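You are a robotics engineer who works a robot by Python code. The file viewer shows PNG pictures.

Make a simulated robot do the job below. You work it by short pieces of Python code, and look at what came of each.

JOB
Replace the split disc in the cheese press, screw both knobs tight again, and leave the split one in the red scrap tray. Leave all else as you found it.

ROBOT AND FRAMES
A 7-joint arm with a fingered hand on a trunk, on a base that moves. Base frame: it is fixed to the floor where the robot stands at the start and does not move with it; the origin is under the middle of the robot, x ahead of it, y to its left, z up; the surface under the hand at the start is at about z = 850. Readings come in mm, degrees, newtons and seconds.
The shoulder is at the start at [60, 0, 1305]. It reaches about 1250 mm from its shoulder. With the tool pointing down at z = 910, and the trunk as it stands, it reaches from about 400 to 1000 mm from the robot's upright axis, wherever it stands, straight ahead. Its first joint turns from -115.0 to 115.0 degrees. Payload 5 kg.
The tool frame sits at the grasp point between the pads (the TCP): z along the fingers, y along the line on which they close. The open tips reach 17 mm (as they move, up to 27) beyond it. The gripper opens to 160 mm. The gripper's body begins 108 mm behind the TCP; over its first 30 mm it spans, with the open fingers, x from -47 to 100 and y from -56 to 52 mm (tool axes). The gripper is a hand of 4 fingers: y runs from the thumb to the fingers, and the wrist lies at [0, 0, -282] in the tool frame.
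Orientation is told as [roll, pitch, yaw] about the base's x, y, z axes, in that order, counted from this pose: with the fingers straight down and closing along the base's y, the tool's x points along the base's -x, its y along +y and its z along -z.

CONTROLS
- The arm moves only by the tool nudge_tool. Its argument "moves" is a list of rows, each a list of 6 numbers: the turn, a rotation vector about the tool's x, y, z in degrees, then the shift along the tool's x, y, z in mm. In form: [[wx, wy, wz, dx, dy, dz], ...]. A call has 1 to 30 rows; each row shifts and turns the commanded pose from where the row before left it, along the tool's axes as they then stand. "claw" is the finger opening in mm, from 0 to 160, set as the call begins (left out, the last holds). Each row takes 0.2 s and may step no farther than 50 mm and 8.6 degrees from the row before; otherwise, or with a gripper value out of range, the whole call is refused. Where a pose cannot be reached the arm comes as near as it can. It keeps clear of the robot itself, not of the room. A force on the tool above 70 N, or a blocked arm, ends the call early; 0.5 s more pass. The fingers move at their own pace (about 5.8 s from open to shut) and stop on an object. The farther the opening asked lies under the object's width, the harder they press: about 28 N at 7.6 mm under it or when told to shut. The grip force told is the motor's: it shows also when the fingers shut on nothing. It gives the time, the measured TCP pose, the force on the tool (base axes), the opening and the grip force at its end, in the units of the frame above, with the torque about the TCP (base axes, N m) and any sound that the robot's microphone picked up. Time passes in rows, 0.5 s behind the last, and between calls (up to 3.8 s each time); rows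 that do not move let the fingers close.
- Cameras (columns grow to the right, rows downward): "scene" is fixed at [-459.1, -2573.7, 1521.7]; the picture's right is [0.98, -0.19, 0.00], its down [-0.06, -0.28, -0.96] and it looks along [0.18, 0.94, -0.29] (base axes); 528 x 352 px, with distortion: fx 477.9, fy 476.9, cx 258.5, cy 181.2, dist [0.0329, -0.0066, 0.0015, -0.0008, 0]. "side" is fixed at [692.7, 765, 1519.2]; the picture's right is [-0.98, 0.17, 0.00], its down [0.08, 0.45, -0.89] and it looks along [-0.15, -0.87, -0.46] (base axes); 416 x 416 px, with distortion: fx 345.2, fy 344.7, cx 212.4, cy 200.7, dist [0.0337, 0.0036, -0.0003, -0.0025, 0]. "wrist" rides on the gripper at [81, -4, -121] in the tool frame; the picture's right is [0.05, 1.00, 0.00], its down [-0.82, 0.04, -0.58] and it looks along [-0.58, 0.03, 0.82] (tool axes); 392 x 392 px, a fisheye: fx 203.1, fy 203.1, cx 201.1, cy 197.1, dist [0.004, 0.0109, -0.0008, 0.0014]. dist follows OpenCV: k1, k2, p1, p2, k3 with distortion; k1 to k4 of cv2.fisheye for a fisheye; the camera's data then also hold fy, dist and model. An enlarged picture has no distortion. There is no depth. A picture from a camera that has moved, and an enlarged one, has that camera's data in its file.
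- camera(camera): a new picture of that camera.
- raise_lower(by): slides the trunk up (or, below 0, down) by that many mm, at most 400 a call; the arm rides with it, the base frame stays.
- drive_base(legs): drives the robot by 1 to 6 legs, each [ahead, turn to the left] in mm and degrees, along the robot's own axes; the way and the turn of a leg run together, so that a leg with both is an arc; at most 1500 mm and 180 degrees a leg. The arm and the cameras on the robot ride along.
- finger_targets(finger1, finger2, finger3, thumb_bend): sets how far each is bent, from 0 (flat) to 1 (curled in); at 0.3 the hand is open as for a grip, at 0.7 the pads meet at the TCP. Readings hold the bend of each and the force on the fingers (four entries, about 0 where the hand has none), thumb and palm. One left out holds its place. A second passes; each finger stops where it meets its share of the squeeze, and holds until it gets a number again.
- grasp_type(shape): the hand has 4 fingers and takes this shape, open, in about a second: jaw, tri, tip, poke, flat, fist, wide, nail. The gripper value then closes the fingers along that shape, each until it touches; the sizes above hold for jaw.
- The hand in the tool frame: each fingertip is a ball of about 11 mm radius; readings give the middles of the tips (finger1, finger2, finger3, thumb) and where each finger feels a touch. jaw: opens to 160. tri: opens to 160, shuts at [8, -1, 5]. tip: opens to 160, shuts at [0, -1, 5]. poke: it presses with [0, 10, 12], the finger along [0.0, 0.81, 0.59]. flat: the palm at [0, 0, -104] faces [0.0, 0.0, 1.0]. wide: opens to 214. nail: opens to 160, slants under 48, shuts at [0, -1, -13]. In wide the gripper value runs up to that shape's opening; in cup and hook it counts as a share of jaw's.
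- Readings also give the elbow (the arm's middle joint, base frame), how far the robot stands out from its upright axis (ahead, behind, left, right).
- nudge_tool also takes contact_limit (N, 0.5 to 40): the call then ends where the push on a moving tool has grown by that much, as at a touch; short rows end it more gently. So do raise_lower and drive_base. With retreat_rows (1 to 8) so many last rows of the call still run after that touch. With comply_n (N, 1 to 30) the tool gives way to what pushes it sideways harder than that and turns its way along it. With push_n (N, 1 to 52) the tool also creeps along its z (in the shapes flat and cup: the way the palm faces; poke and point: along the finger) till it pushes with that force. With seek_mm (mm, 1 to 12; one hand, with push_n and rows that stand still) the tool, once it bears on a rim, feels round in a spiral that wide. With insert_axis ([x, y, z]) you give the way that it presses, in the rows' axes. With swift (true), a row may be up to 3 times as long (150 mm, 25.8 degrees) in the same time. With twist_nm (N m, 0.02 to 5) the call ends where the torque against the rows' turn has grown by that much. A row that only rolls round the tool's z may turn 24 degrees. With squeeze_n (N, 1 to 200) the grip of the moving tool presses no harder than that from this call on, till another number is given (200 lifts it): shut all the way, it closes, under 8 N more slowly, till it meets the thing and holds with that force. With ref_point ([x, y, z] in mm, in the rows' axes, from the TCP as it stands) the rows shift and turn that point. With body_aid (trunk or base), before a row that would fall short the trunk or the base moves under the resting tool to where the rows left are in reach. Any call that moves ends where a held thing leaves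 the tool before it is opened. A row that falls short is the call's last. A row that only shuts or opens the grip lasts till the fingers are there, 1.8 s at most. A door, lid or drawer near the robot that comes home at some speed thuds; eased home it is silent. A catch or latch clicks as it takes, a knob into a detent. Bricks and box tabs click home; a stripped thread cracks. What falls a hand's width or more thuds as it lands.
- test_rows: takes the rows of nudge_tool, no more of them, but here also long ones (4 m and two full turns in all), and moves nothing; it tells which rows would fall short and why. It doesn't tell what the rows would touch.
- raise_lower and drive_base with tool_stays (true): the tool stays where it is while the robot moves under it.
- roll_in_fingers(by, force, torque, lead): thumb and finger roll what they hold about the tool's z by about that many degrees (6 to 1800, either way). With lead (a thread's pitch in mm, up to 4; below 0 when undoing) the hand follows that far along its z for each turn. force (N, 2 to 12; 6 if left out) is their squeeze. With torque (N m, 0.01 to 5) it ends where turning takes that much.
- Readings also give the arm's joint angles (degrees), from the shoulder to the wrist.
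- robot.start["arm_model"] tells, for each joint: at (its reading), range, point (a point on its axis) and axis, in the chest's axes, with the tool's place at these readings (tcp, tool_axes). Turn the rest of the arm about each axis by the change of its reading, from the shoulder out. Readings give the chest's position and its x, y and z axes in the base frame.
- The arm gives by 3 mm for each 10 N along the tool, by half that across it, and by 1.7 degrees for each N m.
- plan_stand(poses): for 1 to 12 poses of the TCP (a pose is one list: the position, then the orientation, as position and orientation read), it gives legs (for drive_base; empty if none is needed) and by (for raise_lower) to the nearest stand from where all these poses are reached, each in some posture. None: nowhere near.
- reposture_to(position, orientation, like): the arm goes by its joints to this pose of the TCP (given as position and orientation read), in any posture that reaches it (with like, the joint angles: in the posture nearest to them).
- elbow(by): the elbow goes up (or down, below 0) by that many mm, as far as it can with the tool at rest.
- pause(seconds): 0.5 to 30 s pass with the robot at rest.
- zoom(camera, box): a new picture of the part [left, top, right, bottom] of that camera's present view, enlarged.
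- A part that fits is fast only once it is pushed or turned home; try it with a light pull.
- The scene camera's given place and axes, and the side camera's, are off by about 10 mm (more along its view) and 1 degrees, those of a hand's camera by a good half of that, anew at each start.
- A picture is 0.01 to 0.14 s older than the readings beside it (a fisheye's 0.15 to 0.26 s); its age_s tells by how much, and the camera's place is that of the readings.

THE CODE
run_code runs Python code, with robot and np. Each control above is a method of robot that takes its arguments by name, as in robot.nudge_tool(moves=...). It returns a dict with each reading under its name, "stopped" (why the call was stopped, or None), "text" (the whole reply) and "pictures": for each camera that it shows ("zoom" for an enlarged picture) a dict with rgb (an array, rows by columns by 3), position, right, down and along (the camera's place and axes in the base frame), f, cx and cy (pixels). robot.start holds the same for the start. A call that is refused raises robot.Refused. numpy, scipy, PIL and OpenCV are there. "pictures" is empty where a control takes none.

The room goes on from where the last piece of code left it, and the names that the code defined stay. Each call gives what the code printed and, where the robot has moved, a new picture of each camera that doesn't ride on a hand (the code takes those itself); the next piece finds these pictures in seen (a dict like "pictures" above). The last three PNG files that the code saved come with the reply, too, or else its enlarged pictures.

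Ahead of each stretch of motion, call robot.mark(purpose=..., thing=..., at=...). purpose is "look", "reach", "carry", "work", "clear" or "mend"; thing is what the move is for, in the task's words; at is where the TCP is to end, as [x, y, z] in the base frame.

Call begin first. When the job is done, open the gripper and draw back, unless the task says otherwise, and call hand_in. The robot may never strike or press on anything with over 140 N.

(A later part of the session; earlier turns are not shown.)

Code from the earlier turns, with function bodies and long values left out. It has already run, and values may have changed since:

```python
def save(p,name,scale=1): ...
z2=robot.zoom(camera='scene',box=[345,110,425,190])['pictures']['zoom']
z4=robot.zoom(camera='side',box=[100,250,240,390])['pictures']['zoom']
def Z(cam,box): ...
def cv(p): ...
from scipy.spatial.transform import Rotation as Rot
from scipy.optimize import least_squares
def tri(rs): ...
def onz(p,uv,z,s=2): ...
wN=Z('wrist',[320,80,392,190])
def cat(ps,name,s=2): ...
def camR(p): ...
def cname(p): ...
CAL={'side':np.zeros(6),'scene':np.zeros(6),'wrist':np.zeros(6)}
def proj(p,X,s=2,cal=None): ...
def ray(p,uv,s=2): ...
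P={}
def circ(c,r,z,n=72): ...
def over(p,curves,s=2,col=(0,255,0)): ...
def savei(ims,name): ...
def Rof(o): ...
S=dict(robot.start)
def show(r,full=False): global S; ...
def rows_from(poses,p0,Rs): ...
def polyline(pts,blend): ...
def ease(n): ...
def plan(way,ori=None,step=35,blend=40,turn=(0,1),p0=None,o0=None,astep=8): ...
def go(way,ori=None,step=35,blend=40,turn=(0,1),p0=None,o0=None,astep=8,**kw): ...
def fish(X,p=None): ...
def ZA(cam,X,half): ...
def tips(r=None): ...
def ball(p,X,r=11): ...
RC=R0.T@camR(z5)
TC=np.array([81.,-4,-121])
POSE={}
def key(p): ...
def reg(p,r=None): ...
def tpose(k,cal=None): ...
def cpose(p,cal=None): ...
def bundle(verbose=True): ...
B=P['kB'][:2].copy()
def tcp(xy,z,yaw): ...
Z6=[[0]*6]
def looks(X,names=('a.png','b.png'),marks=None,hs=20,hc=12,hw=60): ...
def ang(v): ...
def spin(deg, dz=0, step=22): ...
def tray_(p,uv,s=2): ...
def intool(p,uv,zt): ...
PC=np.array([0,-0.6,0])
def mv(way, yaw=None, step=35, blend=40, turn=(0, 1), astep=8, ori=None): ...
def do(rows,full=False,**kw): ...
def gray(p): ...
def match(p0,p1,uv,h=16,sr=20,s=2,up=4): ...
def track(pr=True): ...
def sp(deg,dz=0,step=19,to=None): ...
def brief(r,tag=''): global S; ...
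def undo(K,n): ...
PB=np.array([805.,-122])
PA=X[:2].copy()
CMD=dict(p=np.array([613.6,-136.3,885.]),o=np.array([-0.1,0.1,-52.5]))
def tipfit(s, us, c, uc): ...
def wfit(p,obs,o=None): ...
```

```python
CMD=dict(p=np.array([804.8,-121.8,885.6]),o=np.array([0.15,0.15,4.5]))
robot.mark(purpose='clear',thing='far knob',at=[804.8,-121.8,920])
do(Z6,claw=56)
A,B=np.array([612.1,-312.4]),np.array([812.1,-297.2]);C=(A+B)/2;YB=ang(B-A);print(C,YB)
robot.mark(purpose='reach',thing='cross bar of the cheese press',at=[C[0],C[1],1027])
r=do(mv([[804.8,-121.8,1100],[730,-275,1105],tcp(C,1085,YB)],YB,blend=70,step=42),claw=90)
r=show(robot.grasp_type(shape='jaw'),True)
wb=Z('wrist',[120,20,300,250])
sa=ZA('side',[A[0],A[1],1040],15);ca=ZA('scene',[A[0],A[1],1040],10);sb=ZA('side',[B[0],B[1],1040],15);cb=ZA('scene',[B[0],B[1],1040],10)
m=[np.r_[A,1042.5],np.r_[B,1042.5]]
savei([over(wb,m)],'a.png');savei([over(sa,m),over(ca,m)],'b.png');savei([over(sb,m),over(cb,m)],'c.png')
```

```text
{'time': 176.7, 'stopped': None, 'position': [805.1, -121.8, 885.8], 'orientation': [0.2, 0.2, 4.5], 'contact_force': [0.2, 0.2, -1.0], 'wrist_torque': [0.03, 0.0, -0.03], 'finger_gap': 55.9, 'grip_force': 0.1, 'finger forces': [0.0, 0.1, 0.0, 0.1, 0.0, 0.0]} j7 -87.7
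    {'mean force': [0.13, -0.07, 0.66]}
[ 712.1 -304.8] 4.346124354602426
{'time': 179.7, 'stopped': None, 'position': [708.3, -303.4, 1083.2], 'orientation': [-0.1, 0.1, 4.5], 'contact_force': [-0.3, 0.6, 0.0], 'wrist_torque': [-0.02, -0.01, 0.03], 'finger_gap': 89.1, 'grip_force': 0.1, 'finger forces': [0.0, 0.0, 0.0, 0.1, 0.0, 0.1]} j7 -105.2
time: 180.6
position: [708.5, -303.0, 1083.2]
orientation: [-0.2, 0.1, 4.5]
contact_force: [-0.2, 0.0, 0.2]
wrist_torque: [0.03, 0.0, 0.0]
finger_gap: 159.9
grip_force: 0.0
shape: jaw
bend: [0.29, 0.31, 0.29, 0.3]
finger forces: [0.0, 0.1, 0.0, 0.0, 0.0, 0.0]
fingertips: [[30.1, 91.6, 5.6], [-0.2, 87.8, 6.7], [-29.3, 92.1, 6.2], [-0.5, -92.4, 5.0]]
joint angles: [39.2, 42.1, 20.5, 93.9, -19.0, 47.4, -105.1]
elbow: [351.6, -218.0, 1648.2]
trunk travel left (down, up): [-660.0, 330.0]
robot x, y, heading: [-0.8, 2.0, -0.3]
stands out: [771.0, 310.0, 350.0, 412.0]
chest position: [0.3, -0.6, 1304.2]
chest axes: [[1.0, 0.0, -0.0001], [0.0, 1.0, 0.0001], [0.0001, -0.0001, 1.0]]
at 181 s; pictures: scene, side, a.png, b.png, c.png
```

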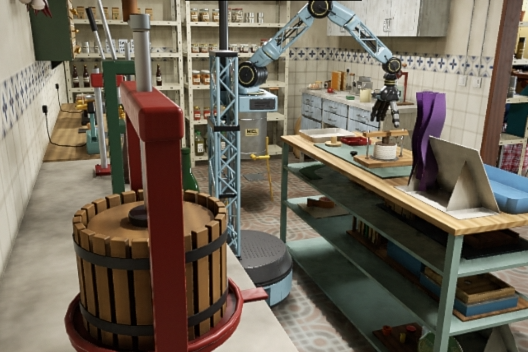

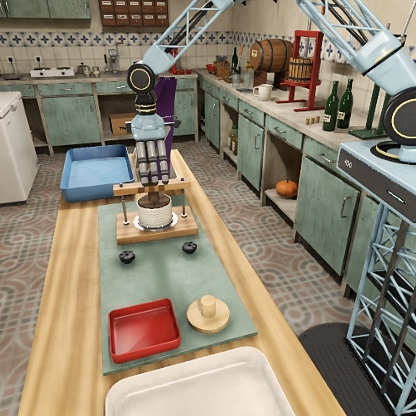

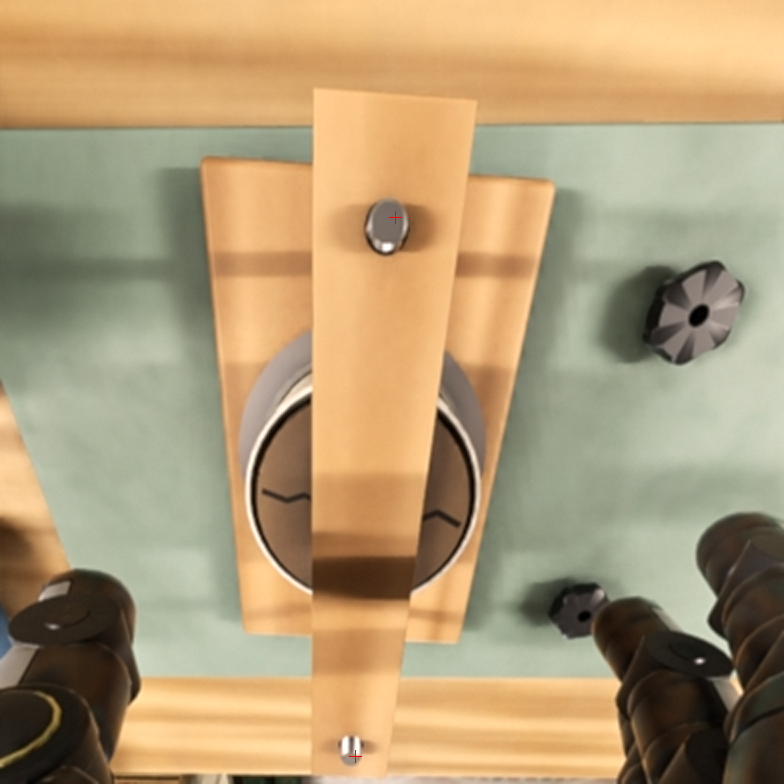

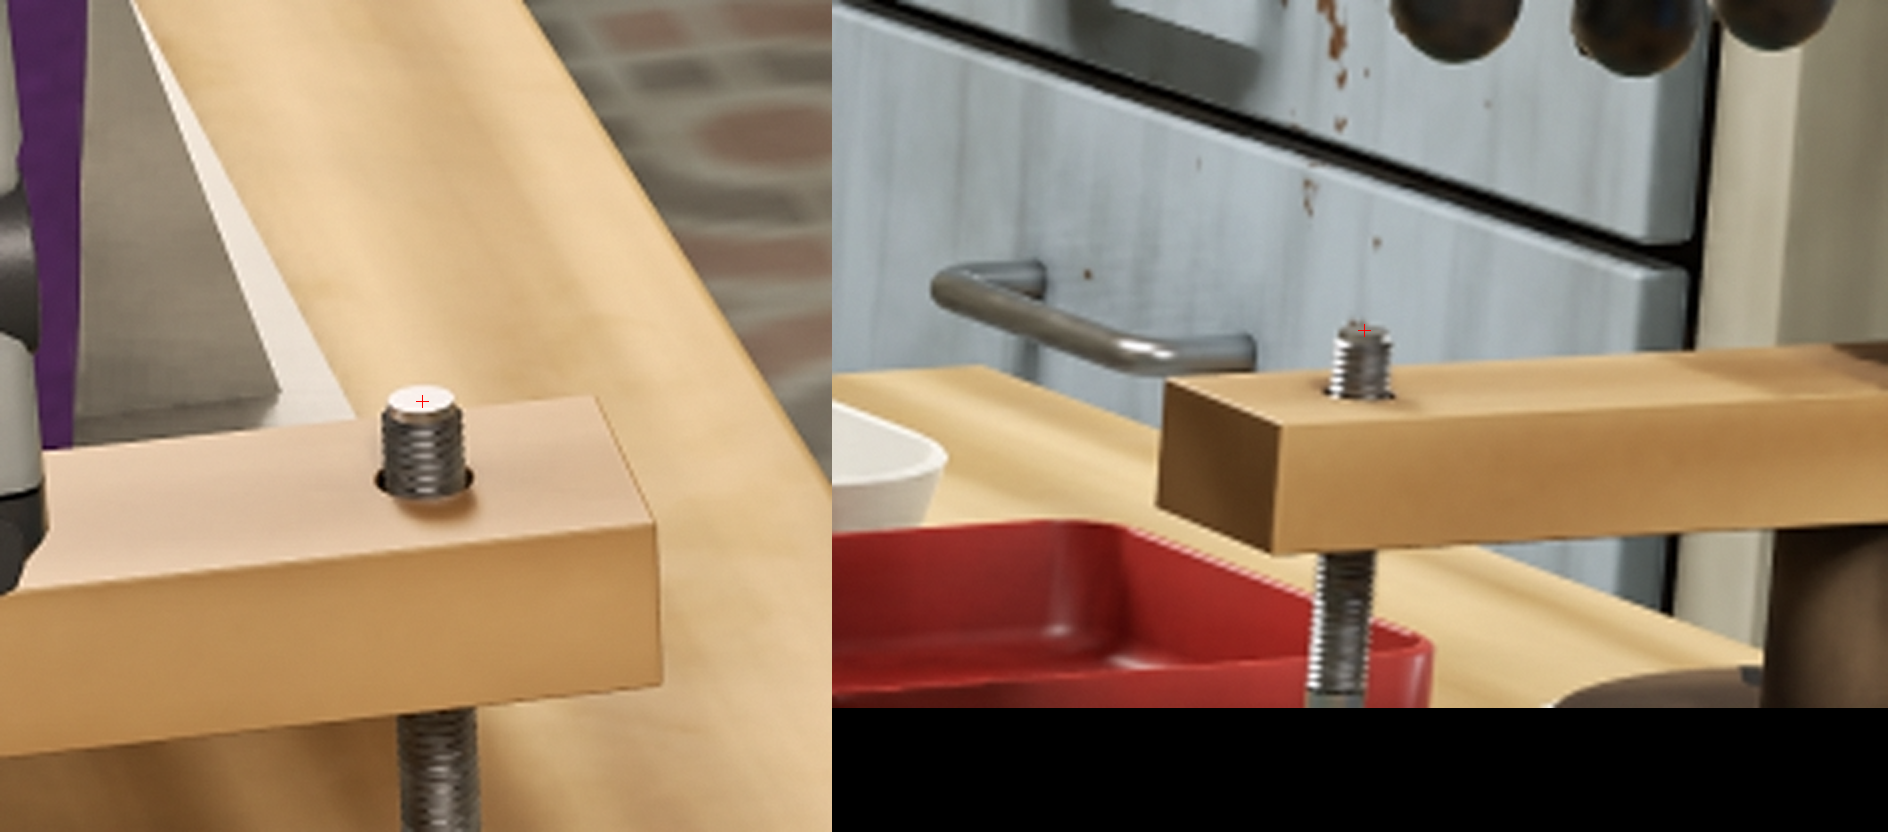

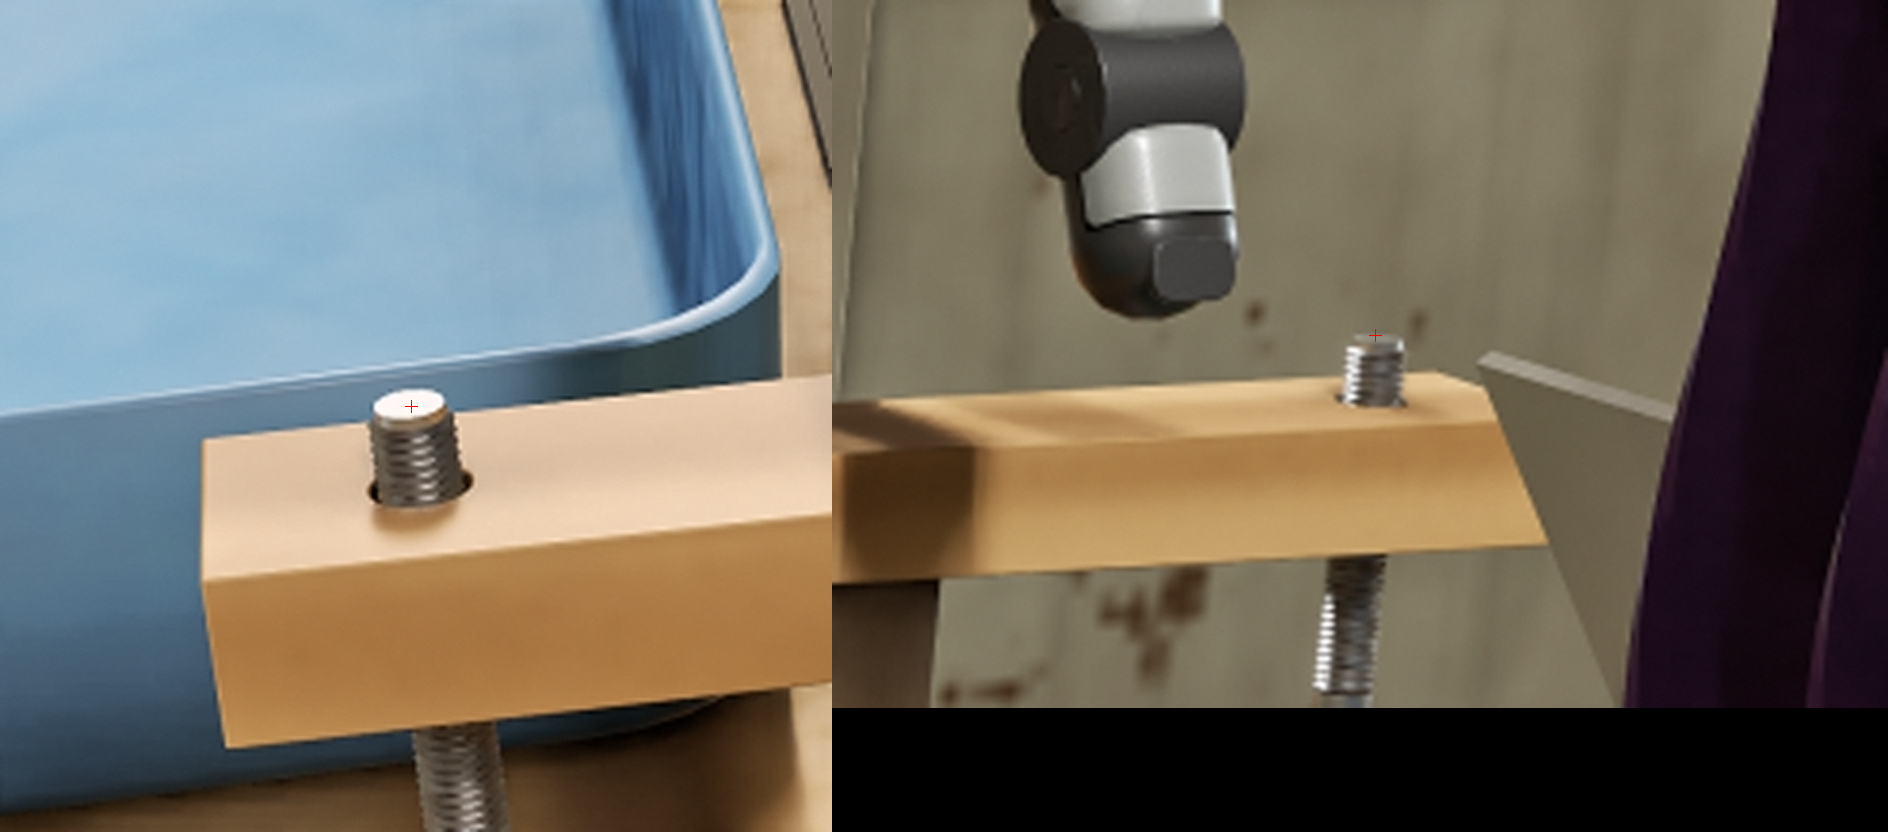

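```python
def barpts(C,yaw,z=1032.2):
    Rz=Rot.from_euler('z',yaw,degrees=True).as_matrix()
    return {k:np.r_[C,z]+Rz@np.array(v,float) for k,v in {'--':(-125,-20,0),'-+':(-125,20,0),'+-':(125,-20,0),'++':(125,20,0)}.items()}
def tproj(p,Xt,s=2):
    c=CAL['wrist'];o=TC+RC@c[:3];R=RC@Rot.from_rotvec(np.radians(c[3:])).as_matrix();q=(np.array(Xt,float)-o)@R
    return (np.stack([q[...,0]/q[...,2]*p['f']+p['cx'],q[...,1]/q[...,2]*p['f']+p['cy']],-1)+.5)*s-.5
def unwrap(o):
    o=np.array(o,float);o[2]=CMD['o'][2]+((o[2]-CMD['o'][2]+180)%360-180);return o
def pnp(obs):
    o0=unwrap(S['orientation']);p0=np.array(S['position'])
    def f(x):
        Rt=Rof(x[3:]);return np.concatenate([(tproj(p,Rt.T@(np.array(X)-x[:3]))-uv)/1.5 for p,X,uv in obs]+[(x[:3]-p0)/1.2,(x[3:]-o0)/.12])
    s=least_squares(f,np.r_[p0,o0]);print('pnp',s.x,'res',s.fun);return s.x
bp=barpts(C,YB)
spb=ZA('side',[PB[0],PB[1],886],15);spa=ZA('side',[PA[0],PA[1],886],15)
x=pnp([(wb,bp['--'],(314,88)),(wb,bp['-+'],(477,100)),(wb,np.r_[A,1042.5],(387,220)),(wb,np.r_[B,1042.5],(351,758)),(wb,np.r_[PA,886.6],(699,315))])
print(POSE[key(wb)]['t'],CMD)
savei([over(spa,[np.r_[PA,886.6]]),over(spb,[np.r_[PB,886.6]])],'a.png')
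```

```text
pnp [ 709.19 -302.69 1084.79   -0.31    0.08    4.44] res [-0.67 -0.6   0.72 -0.54  0.89  1.26 -0.42  0.75 -1.42 -0.14  0.57  0.26  1.32 -0.92 -0.13 -0.51]
[ 710.56 -304.38 1085.81] {'p': array([ 712.05, -304.2 , 1085.  ]), 'o': array([0.  , 0.  , 4.35])}
at 181 s; pictures: a.png
```

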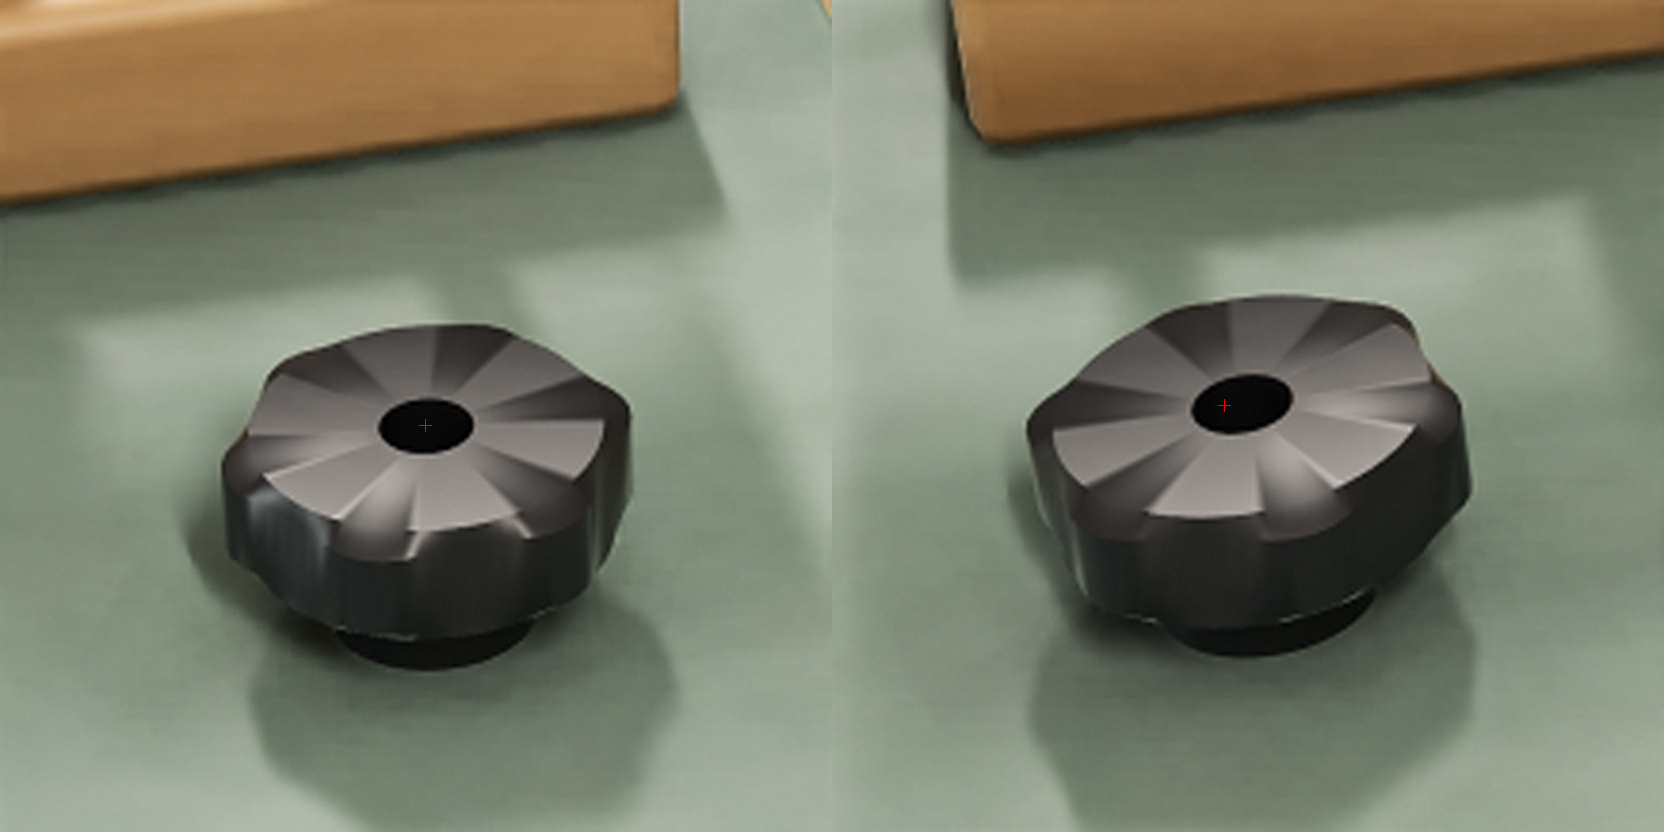

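```python
PB=onz(spb,(1242-832,404),886.6)[:2];print(PB)
CMD=dict(p=np.array([709.2,-302.8,1084.6]),o=np.array([-0.2,0.08,4.45]))
PC=np.array([0,-0.9,0])
do(mv([tcp(C,1026.8,YB)],YB,step=5),claw=52)
r=do(Z6*4,claw=30,squeeze_n=22,full=True)
wb=Z('wrist',[120,0,300,270]);sbar=Z('side',[105,150,205,250]);cbar=Z('scene',[355,105,425,155])
savei([over(wb,[]),over(sbar,[])],'a.png');savei([over(cbar,[])],'b.png')
```

```text
[ 803.08 -121.93]
{'time': 184.1, 'stopped': None, 'position': [712.3, -305.7, 1026.0], 'orientation': [-0.1, 0.1, 4.5], 'contact_force': [-0.2, -0.1, 0.4], 'wrist_torque': [0.0, 0.0, 0.01], 'finger_gap': 52.0, 'grip_force': 0.0, 'finger forces': [0.0, 0.0, 0.0, 0.0, 0.0, 0.0]} j7 -104.0
time: 185.7
position: [713.3, -304.3, 1025.4]
orientation: [0.3, 0.0, 4.0]
contact_force: [-0.6, -0.6, 0.7]
mean force: [-0.07, 0.13, 0.09]
wrist_torque: [0.02, -0.02, 0.0]
finger_gap: 35.9
grip_force: 22.2
shape: jaw
bend: [0.61, 0.61, 0.61, 0.61]
finger forces: [6.9, 5.9, 7.0, 0.1, 19.8, 0.0]
fingertips: [[30.2, 28.4, 6.7], [-0.2, 28.0, 5.9], [-29.6, 28.2, 5.8], [-0.3, -29.9, 4.7]]
touch: [[30.7, 19.5, 6.6], [-0.3, 19.5, 6.3], [-29.9, 19.3, 5.8], [-0.2, -20.5, 3.9]]
joint angles: [38.4, 46.8, 19.2, 93.6, -20.1, 43.1, -104.0]
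elbow: [376.6, -235.0, 1618.9]
joints allow a turn about the tool's z of: [330.0, -90.0]
trunk travel left (down, up): [-660.0, 330.0]
robot x, y, heading: [-0.8, 2.0, -0.3]
stands out: [774.0, 310.0, 350.0, 388.0]
chest position: [0.4, -0.6, 1304.1]
chest axes: [[1.0, 0.0, -0.0002], [0.0, 1.0, 0.0001], [0.0002, -0.0001, 1.0]]
at 186 s; pictures: scene, side, a.png, b.png
```

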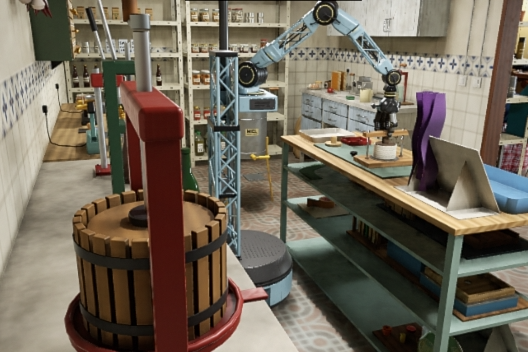

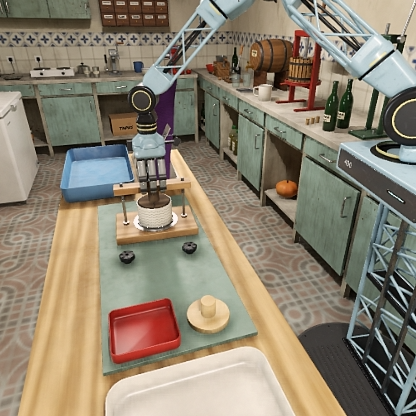

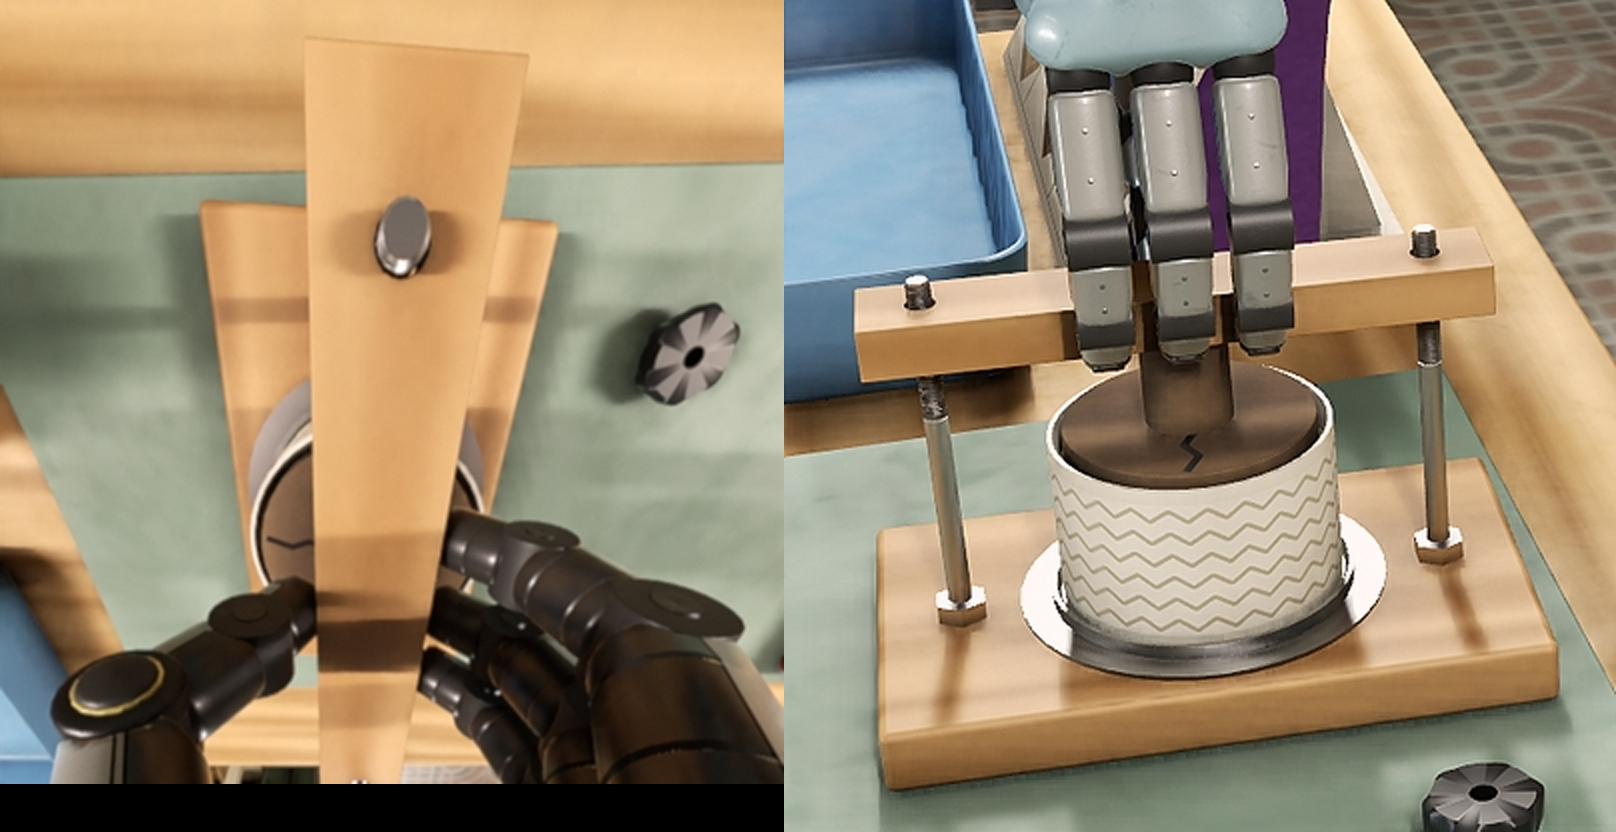

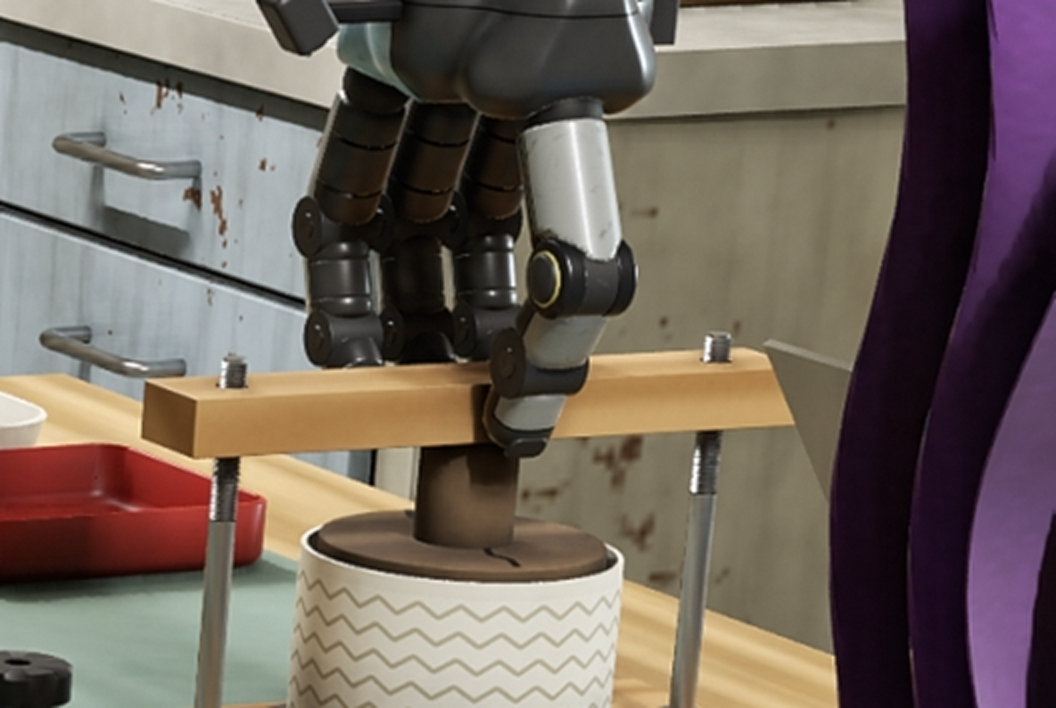

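```python
PBAR=np.array([700.,-22])
robot.mark(purpose='carry',thing='cross bar of the cheese press',at=[PBAR[0],PBAR[1],878])
p=CMD['p'].copy()
r=do(mv([p+[0,0,42]],step=5),contact_limit=8)
if r['stopped'] is None:
    sbar2=Z('side',[105,150,205,250]);wb2=Z('wrist',[120,0,300,270])
    r=do(mv([p+[0,0,75],[PBAR[0],PBAR[1],1085],tcp(PBAR,886,YB)],YB,blend=60,step=36))
    r=do([[0,0,0,0,0,2.5]]*6,contact_limit=2.5,full=True)
    savei([over(wb2,[]),over(sbar2,[])],'c.png')
s8,c8,w8=looks([PBAR[0],PBAR[1],880],marks=[],hs=55,hc=22,hw=110)
```

```text
{'time': 188.5, 'stopped': None, 'position': [712.7, -303.7, 1068.2], 'orientation': [0.3, 0.0, 4.0], 'contact_force': [0.3, 0.2, -1.3], 'wrist_torque': [-0.01, -0.02, -0.02], 'finger_gap': 36.2, 'grip_force': 21.9, 'finger forces': [6.9, 6.2, 6.9, 0.0, 19.9, 0.0]} j7 -104.8
{'time': 192.2, 'stopped': None, 'position': [700.6, -21.6, 885.6], 'orientation': [0.3, 0.0, 4.0], 'contact_force': [-0.4, 0.0, -1.4], 'wrist_torque': [-0.02, -0.02, -0.03], 'finger_gap': 36.2, 'grip_force': 22.2, 'finger forces': [6.9, 6.0, 6.9, 0.0, 19.8, 0.1]} j7 -75.0
time: 193.5
position: [701.4, -21.4, 880.3]
orientation: [0.2, 0.0, 4.0]
contact_force: [0.3, 0.0, -2.0]
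wrist_torque: [-0.01, 0.01, 0.03]
finger_gap: 36.2
grip_force: 21.3
shape: jaw
bend: [0.61, 0.61, 0.61, 0.61]
finger forces: [7.1, 6.2, 7.1, 0.0, 20.2, 0.0]
fingertips: [[30.2, 28.4, 6.7], [-0.2, 28.0, 5.9], [-29.6, 28.2, 5.8], [-0.3, -29.9, 4.7]]
touch: [[30.3, 21.0, 6.1], [-0.2, 19.8, 6.5], [-30.1, 20.9, 6.2], [-0.1, -19.6, 4.3]]
joint angles: [12.2, 53.9, 13.2, 104.4, -25.6, 24.6, -74.9]
elbow: [479.7, -78.9, 1563.7]
joints allow a turn about the tool's z of: [320.0, -130.0]
trunk travel left (down, up): [-660.0, 330.0]
robot x, y, heading: [-0.8, 2.0, -0.3]
stands out: [766.0, 310.0, 350.0, 350.0]
chest position: [0.3, -0.4, 1304.1]
chest axes: [[1.0, 0.0, -0.0001], [0.0, 1.0, 0.0], [0.0001, 0.0, 1.0]]
stopped in row 4: the force on the tool changed by as much as was asked; the commanded pose now lies on the row's line, as far along as the tool got
at 194 s; pictures: scene, side, c.png, a.png, b.png
```

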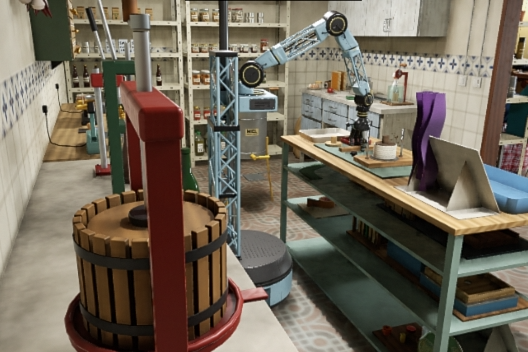

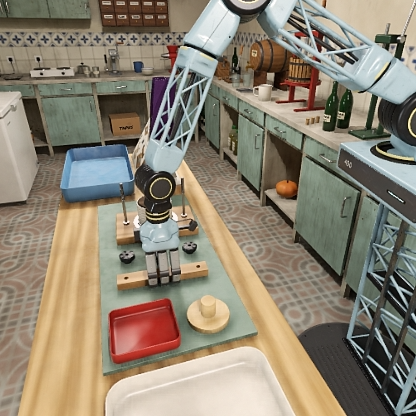

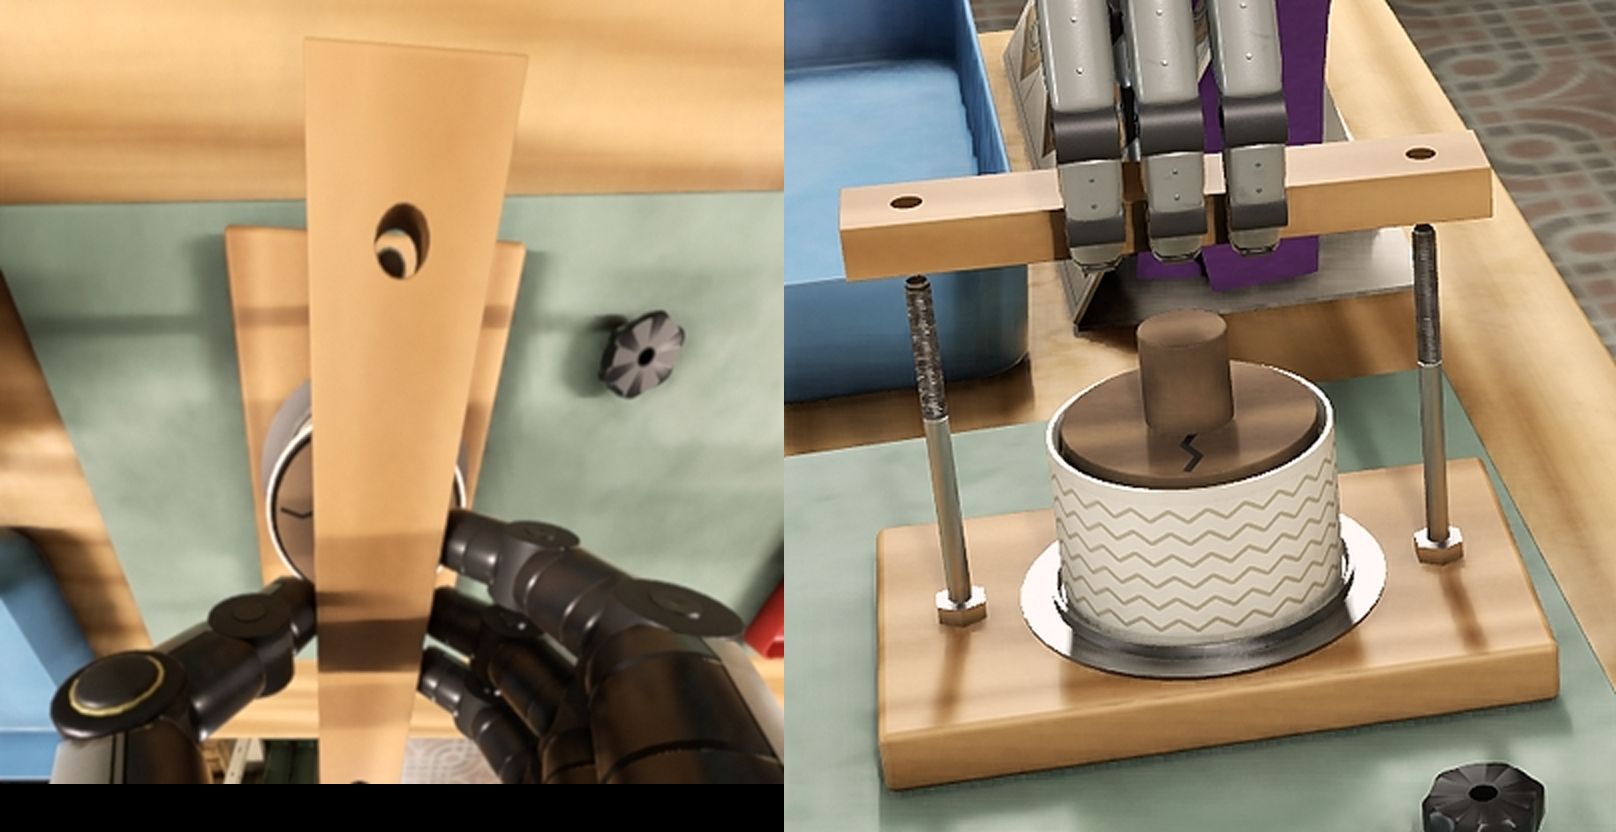

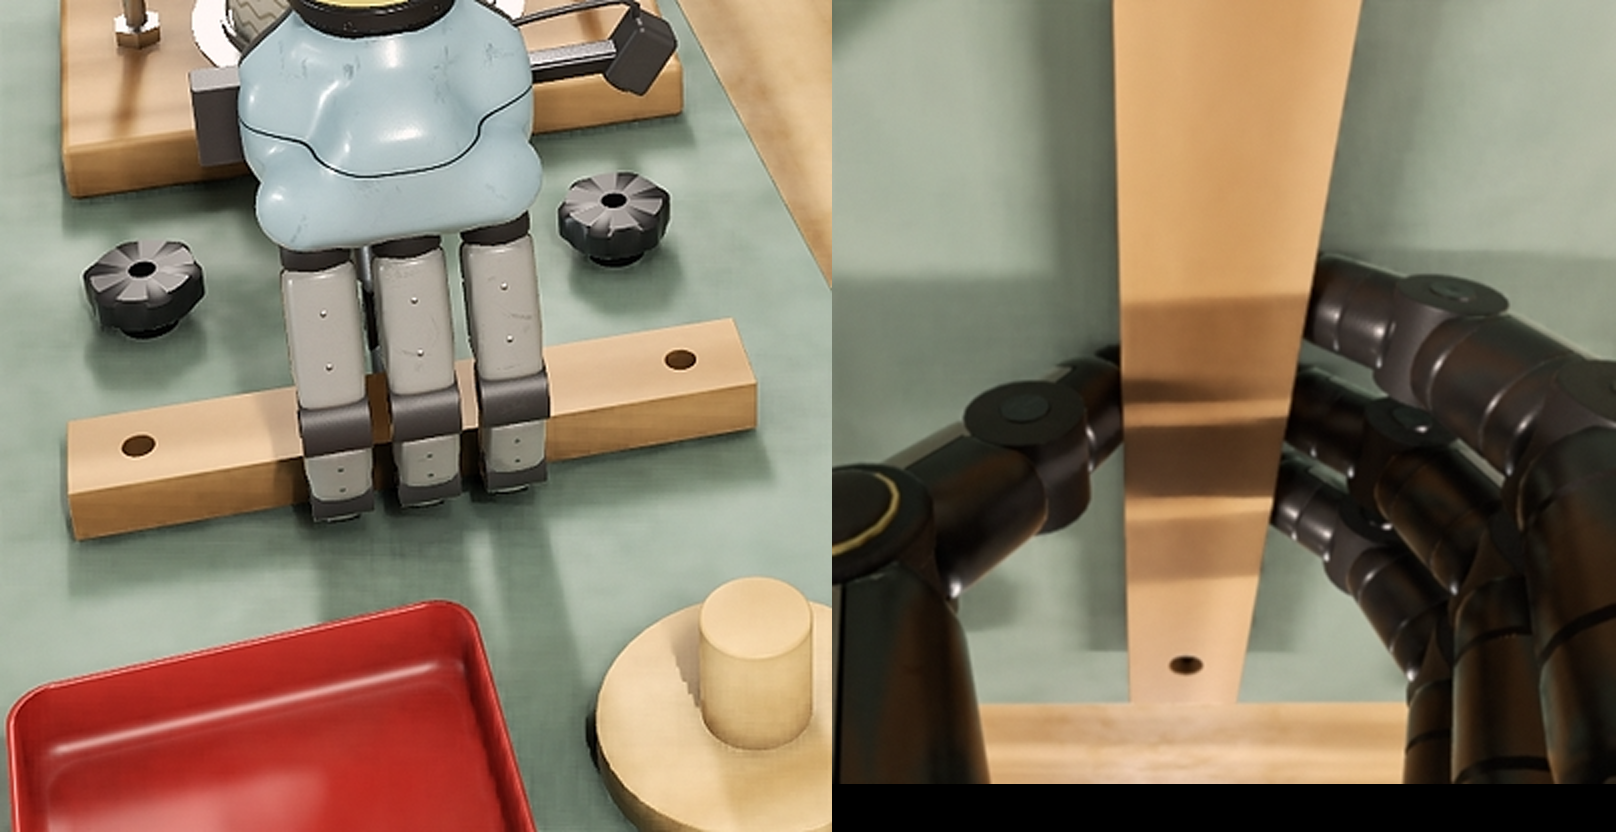

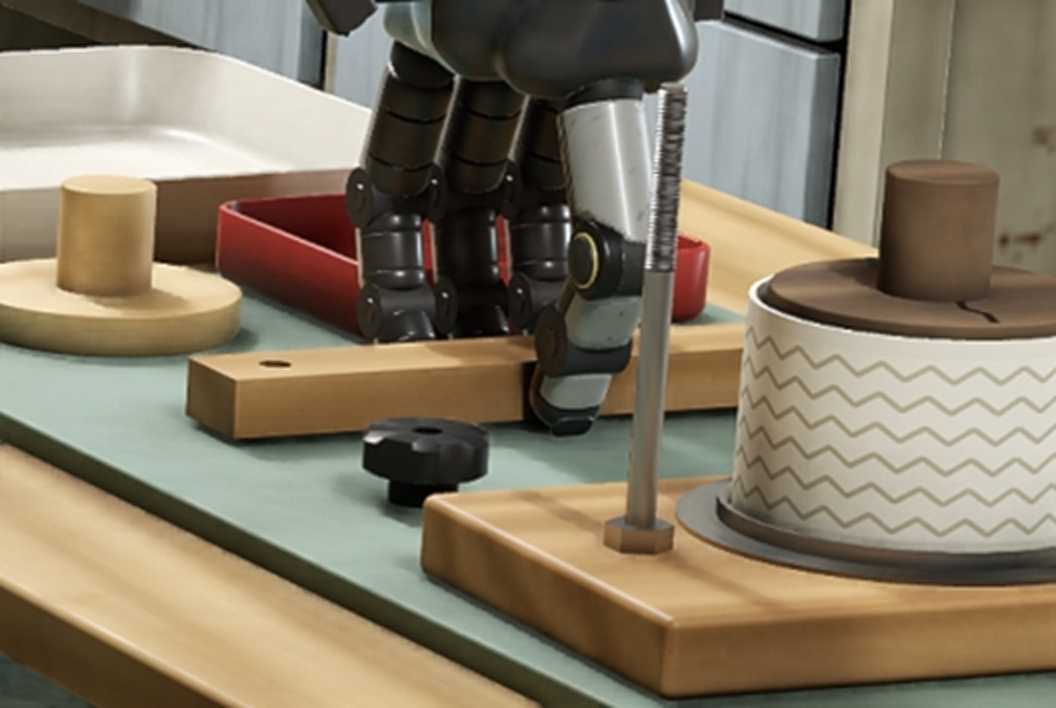

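```python
CMD=dict(p=np.array([700.6,-21.4,880.2]),o=np.array([0.25,0.0,4.0]))
robot.mark(purpose='clear',thing='cross bar of the cheese press',at=[700.6,-21.4,920])
do(mv([CMD['p']+[0,0,-0.8]])+Z6*2,claw=54)
robot.mark(purpose='reach',thing='split disc',at=[C[0],C[1],999])
r=do(mv([[700.6,-21.4,1070],[C[0],C[1],1075],tcp(C,1040,YB)],YB,blend=80,step=42),claw=56)
sd_,cd_,wd_=looks([C[0],C[1],1000],marks=[np.r_[C,1010.6],circ(C,18,1010.6),circ(C,52,969)],hs=30,hc=16,hw=70)
sbar3=Z('side',[105,230,215,340]);save(sbar3,'c.png',2)
```

```text
{'time': 195.6, 'stopped': None, 'position': [701.8, -21.6, 880.0], 'orientation': [0.3, -0.1, 4.0], 'contact_force': [0.6, -0.6, 2.8], 'wrist_torque': [0.09, 0.0, 0.01], 'finger_gap': 52.1, 'grip_force': 0.0, 'finger forces': [1.0, 0.9, 0.9, 0.1, 0.1, 0.1]} j7 -74.9
    {'mean force': [-0.1, -0.46, 2.22]}
{'time': 199.1, 'stopped': None, 'position': [715.3, -303.1, 1042.2], 'orientation': [-0.3, -0.1, 4.6], 'contact_force': [0.5, -0.2, -0.4], 'wrist_torque': [-0.03, -0.01, -0.02], 'finger_gap': 56.3, 'grip_force': 0.0, 'finger forces': [0.0, 0.1, 0.0, 0.0, 0.0, 0.1]} j7 -103.4
at 199 s; pictures: scene, side, a.png, b.png, c.png
```

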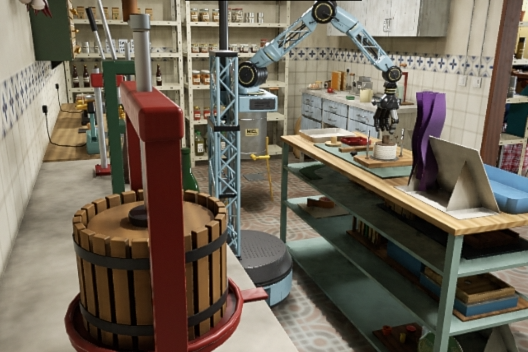

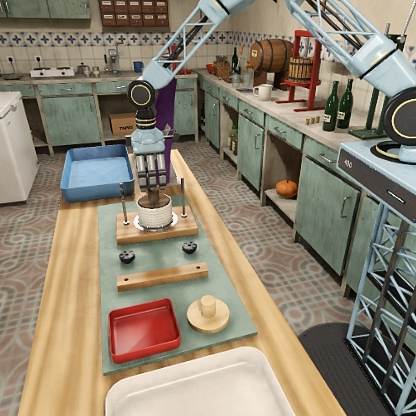

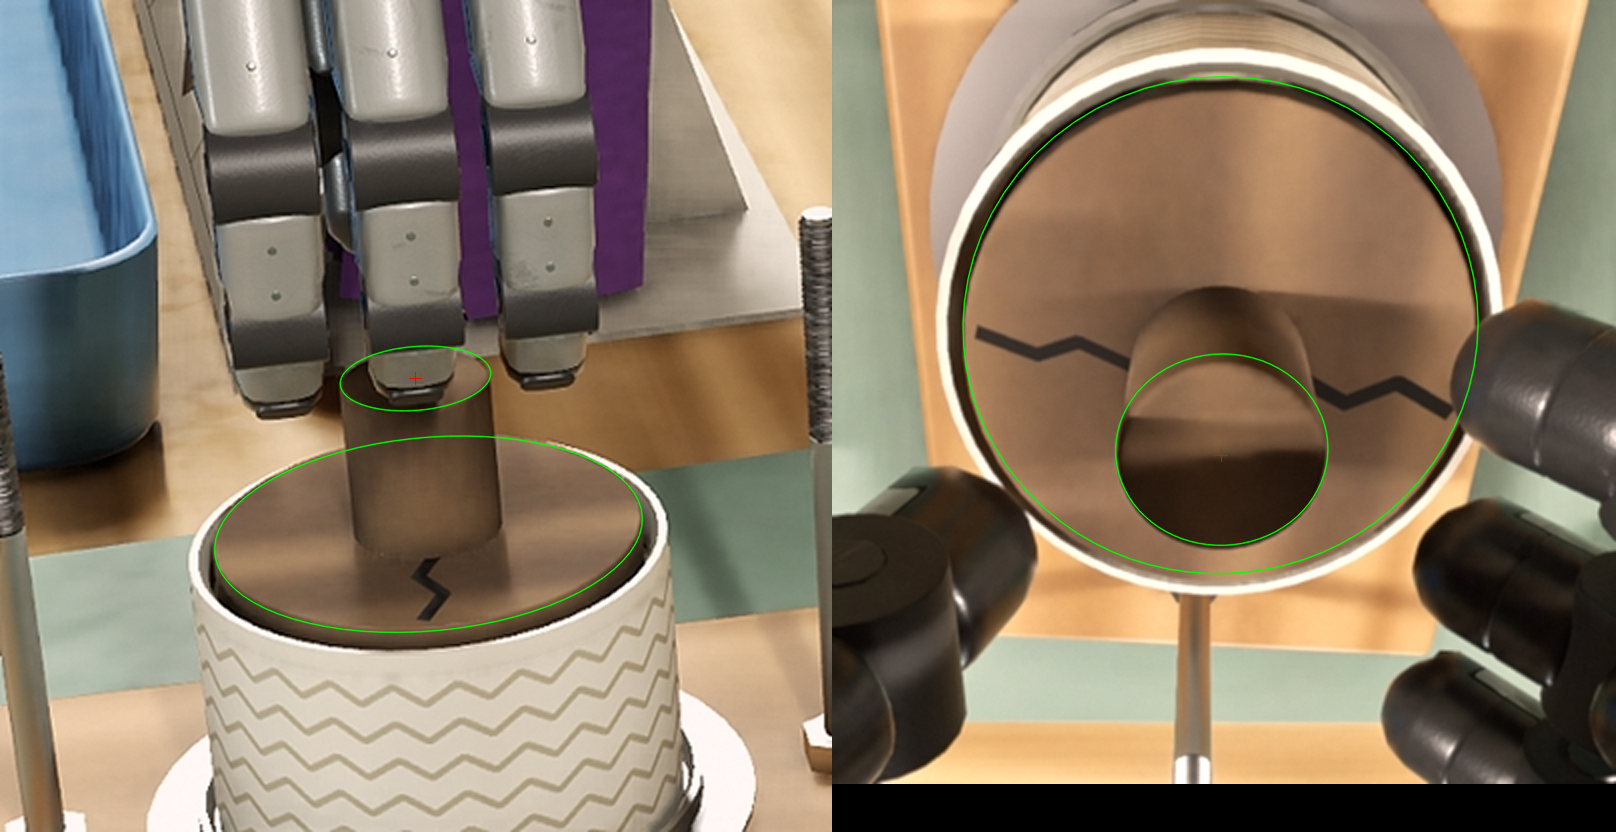

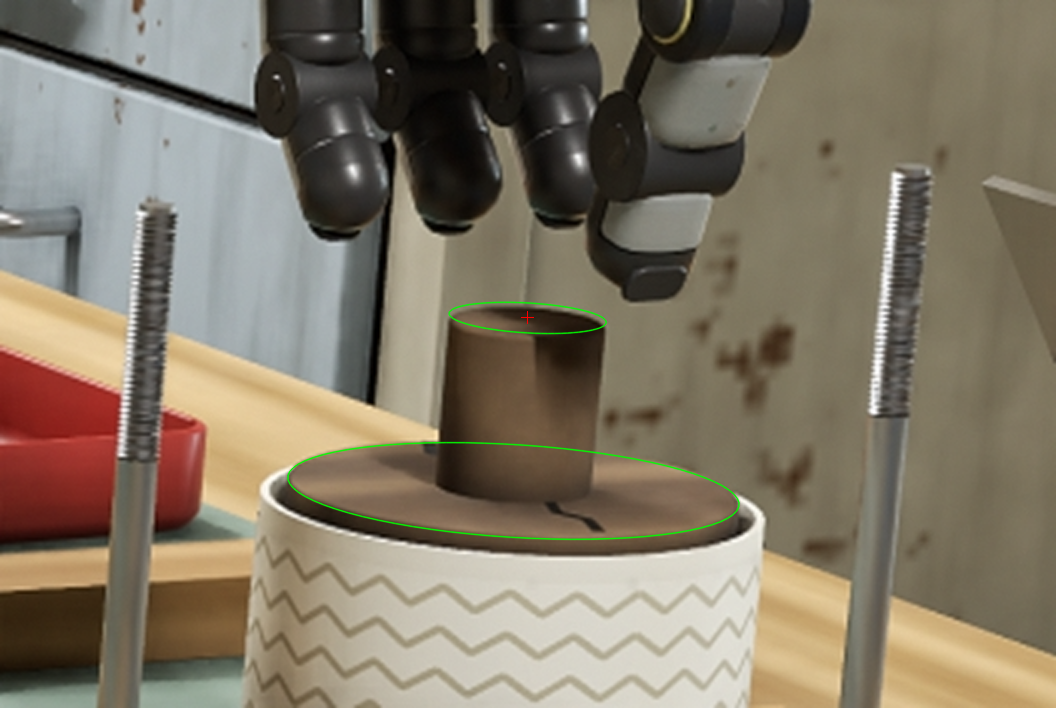

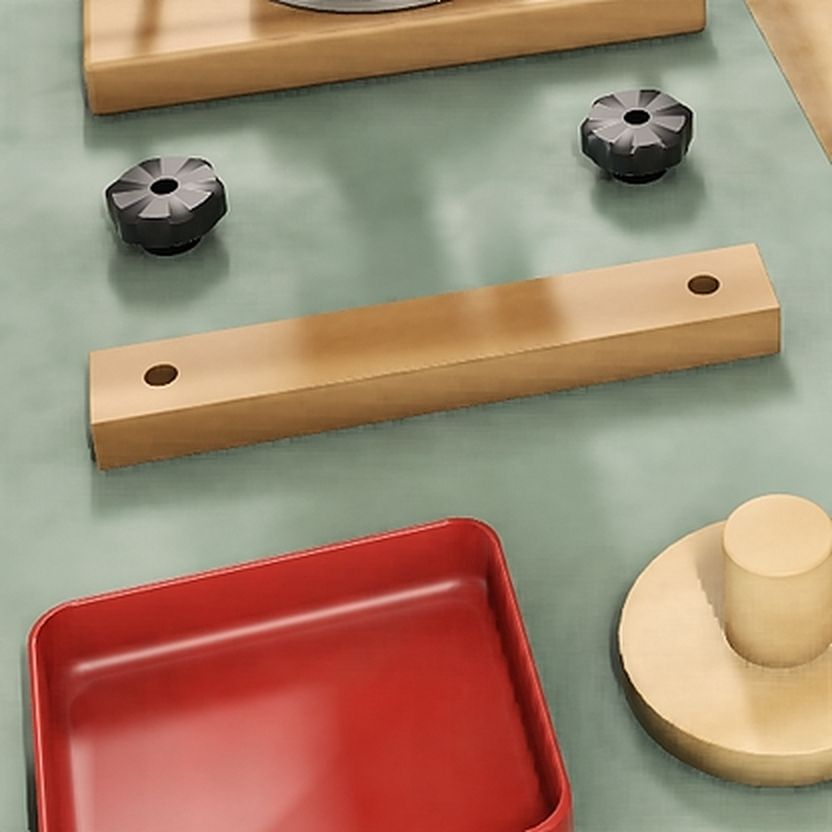

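```python
def circfit(p,ext,r,z0,sz=1.0):
    # ext = left,right,top,bottom of a level circle in a wrist picture -> centre in tool frame
    def f(x):
        uv=tproj(p,circ(x,r,x[2],360));return np.r_[(np.array([uv[:,0].min(),uv[:,0].max(),uv[:,1].min(),uv[:,1].max()])-ext)/1.5,(x[2]-z0)/sz]
    s=least_squares(f,[0,0,z0]);return s.x,s.fun
print(circfit(wd_,np.array([1116-832,1327-832,360,549]),18,30.5),POSE[key(wd_)]['t'])
print(circfit(wd_,np.array([937-832,1504-832,47,595]),58,76,2))
# tray rim: fit a rectangle to points on its four straight edges
pts={'-y':[(z4,(120,349)),(z4,(360,296)),(wN,(260,504)),(z2,(260,280)),(z2,(360,270))],'+y':[(z4,(130,621)),(z4,(420,549)),(z2,(180,238)),(z2,(300,233))],'+x':[(z4,(54,420)),(z4,(64,580))],'-x':[(z4,(428,330)),(z4,(474,490)),(wN,(300,508)),(wN,(430,501))]}
pts['-y']=pts['-y'][:2]+pts['-y'][3:]
def f(x):
    Rz=Rot.from_euler('z',x[2],degrees=True).as_matrix();o=[]
    for k,v in pts.items():
        for p,uv in v:
            q=Rz.T@(onz(p,uv,x[5])-np.r_[x[:2],x[5]]);i='xy'.index(k[1]);o.append((q[i]*(1 if k[0]=='+' else -1)-x[3+i])/(3 if p is z2 else 1))
    return o
s=least_squares(f,[750,160,7,75,65,890]);print(s.x,s.fun);TR=s.x
print(onz(sbar3,(703,284),882.5),onz(sbar3,(161,375),882.5),onz(sbar3,(778,536),916.5))
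```

```text
(array([ 3.67, -1.21, 31.06]), array([-0.24,  0.24, -0.33,  0.46,  0.56])) [ 716.59 -302.93 1041.77]
(array([ 2.8 , -0.81, 75.2 ]), array([-0.1 ,  0.09,  0.16, -0.27, -0.4 ]))
[751.01 163.25   7.39  75.4   67.16 890.88] [-0.23  0.69  0.51 -1.87  0.18  0.12  1.34 -2.23  0.18 -0.18 -1.08 -0.58  1.62  0.04]
[599.55 -29.66 882.5 ] [799.67 -12.08 882.5 ] [597.5 141.1 916.5]
at 199 s; pictures: none, as the robot has not moved
```

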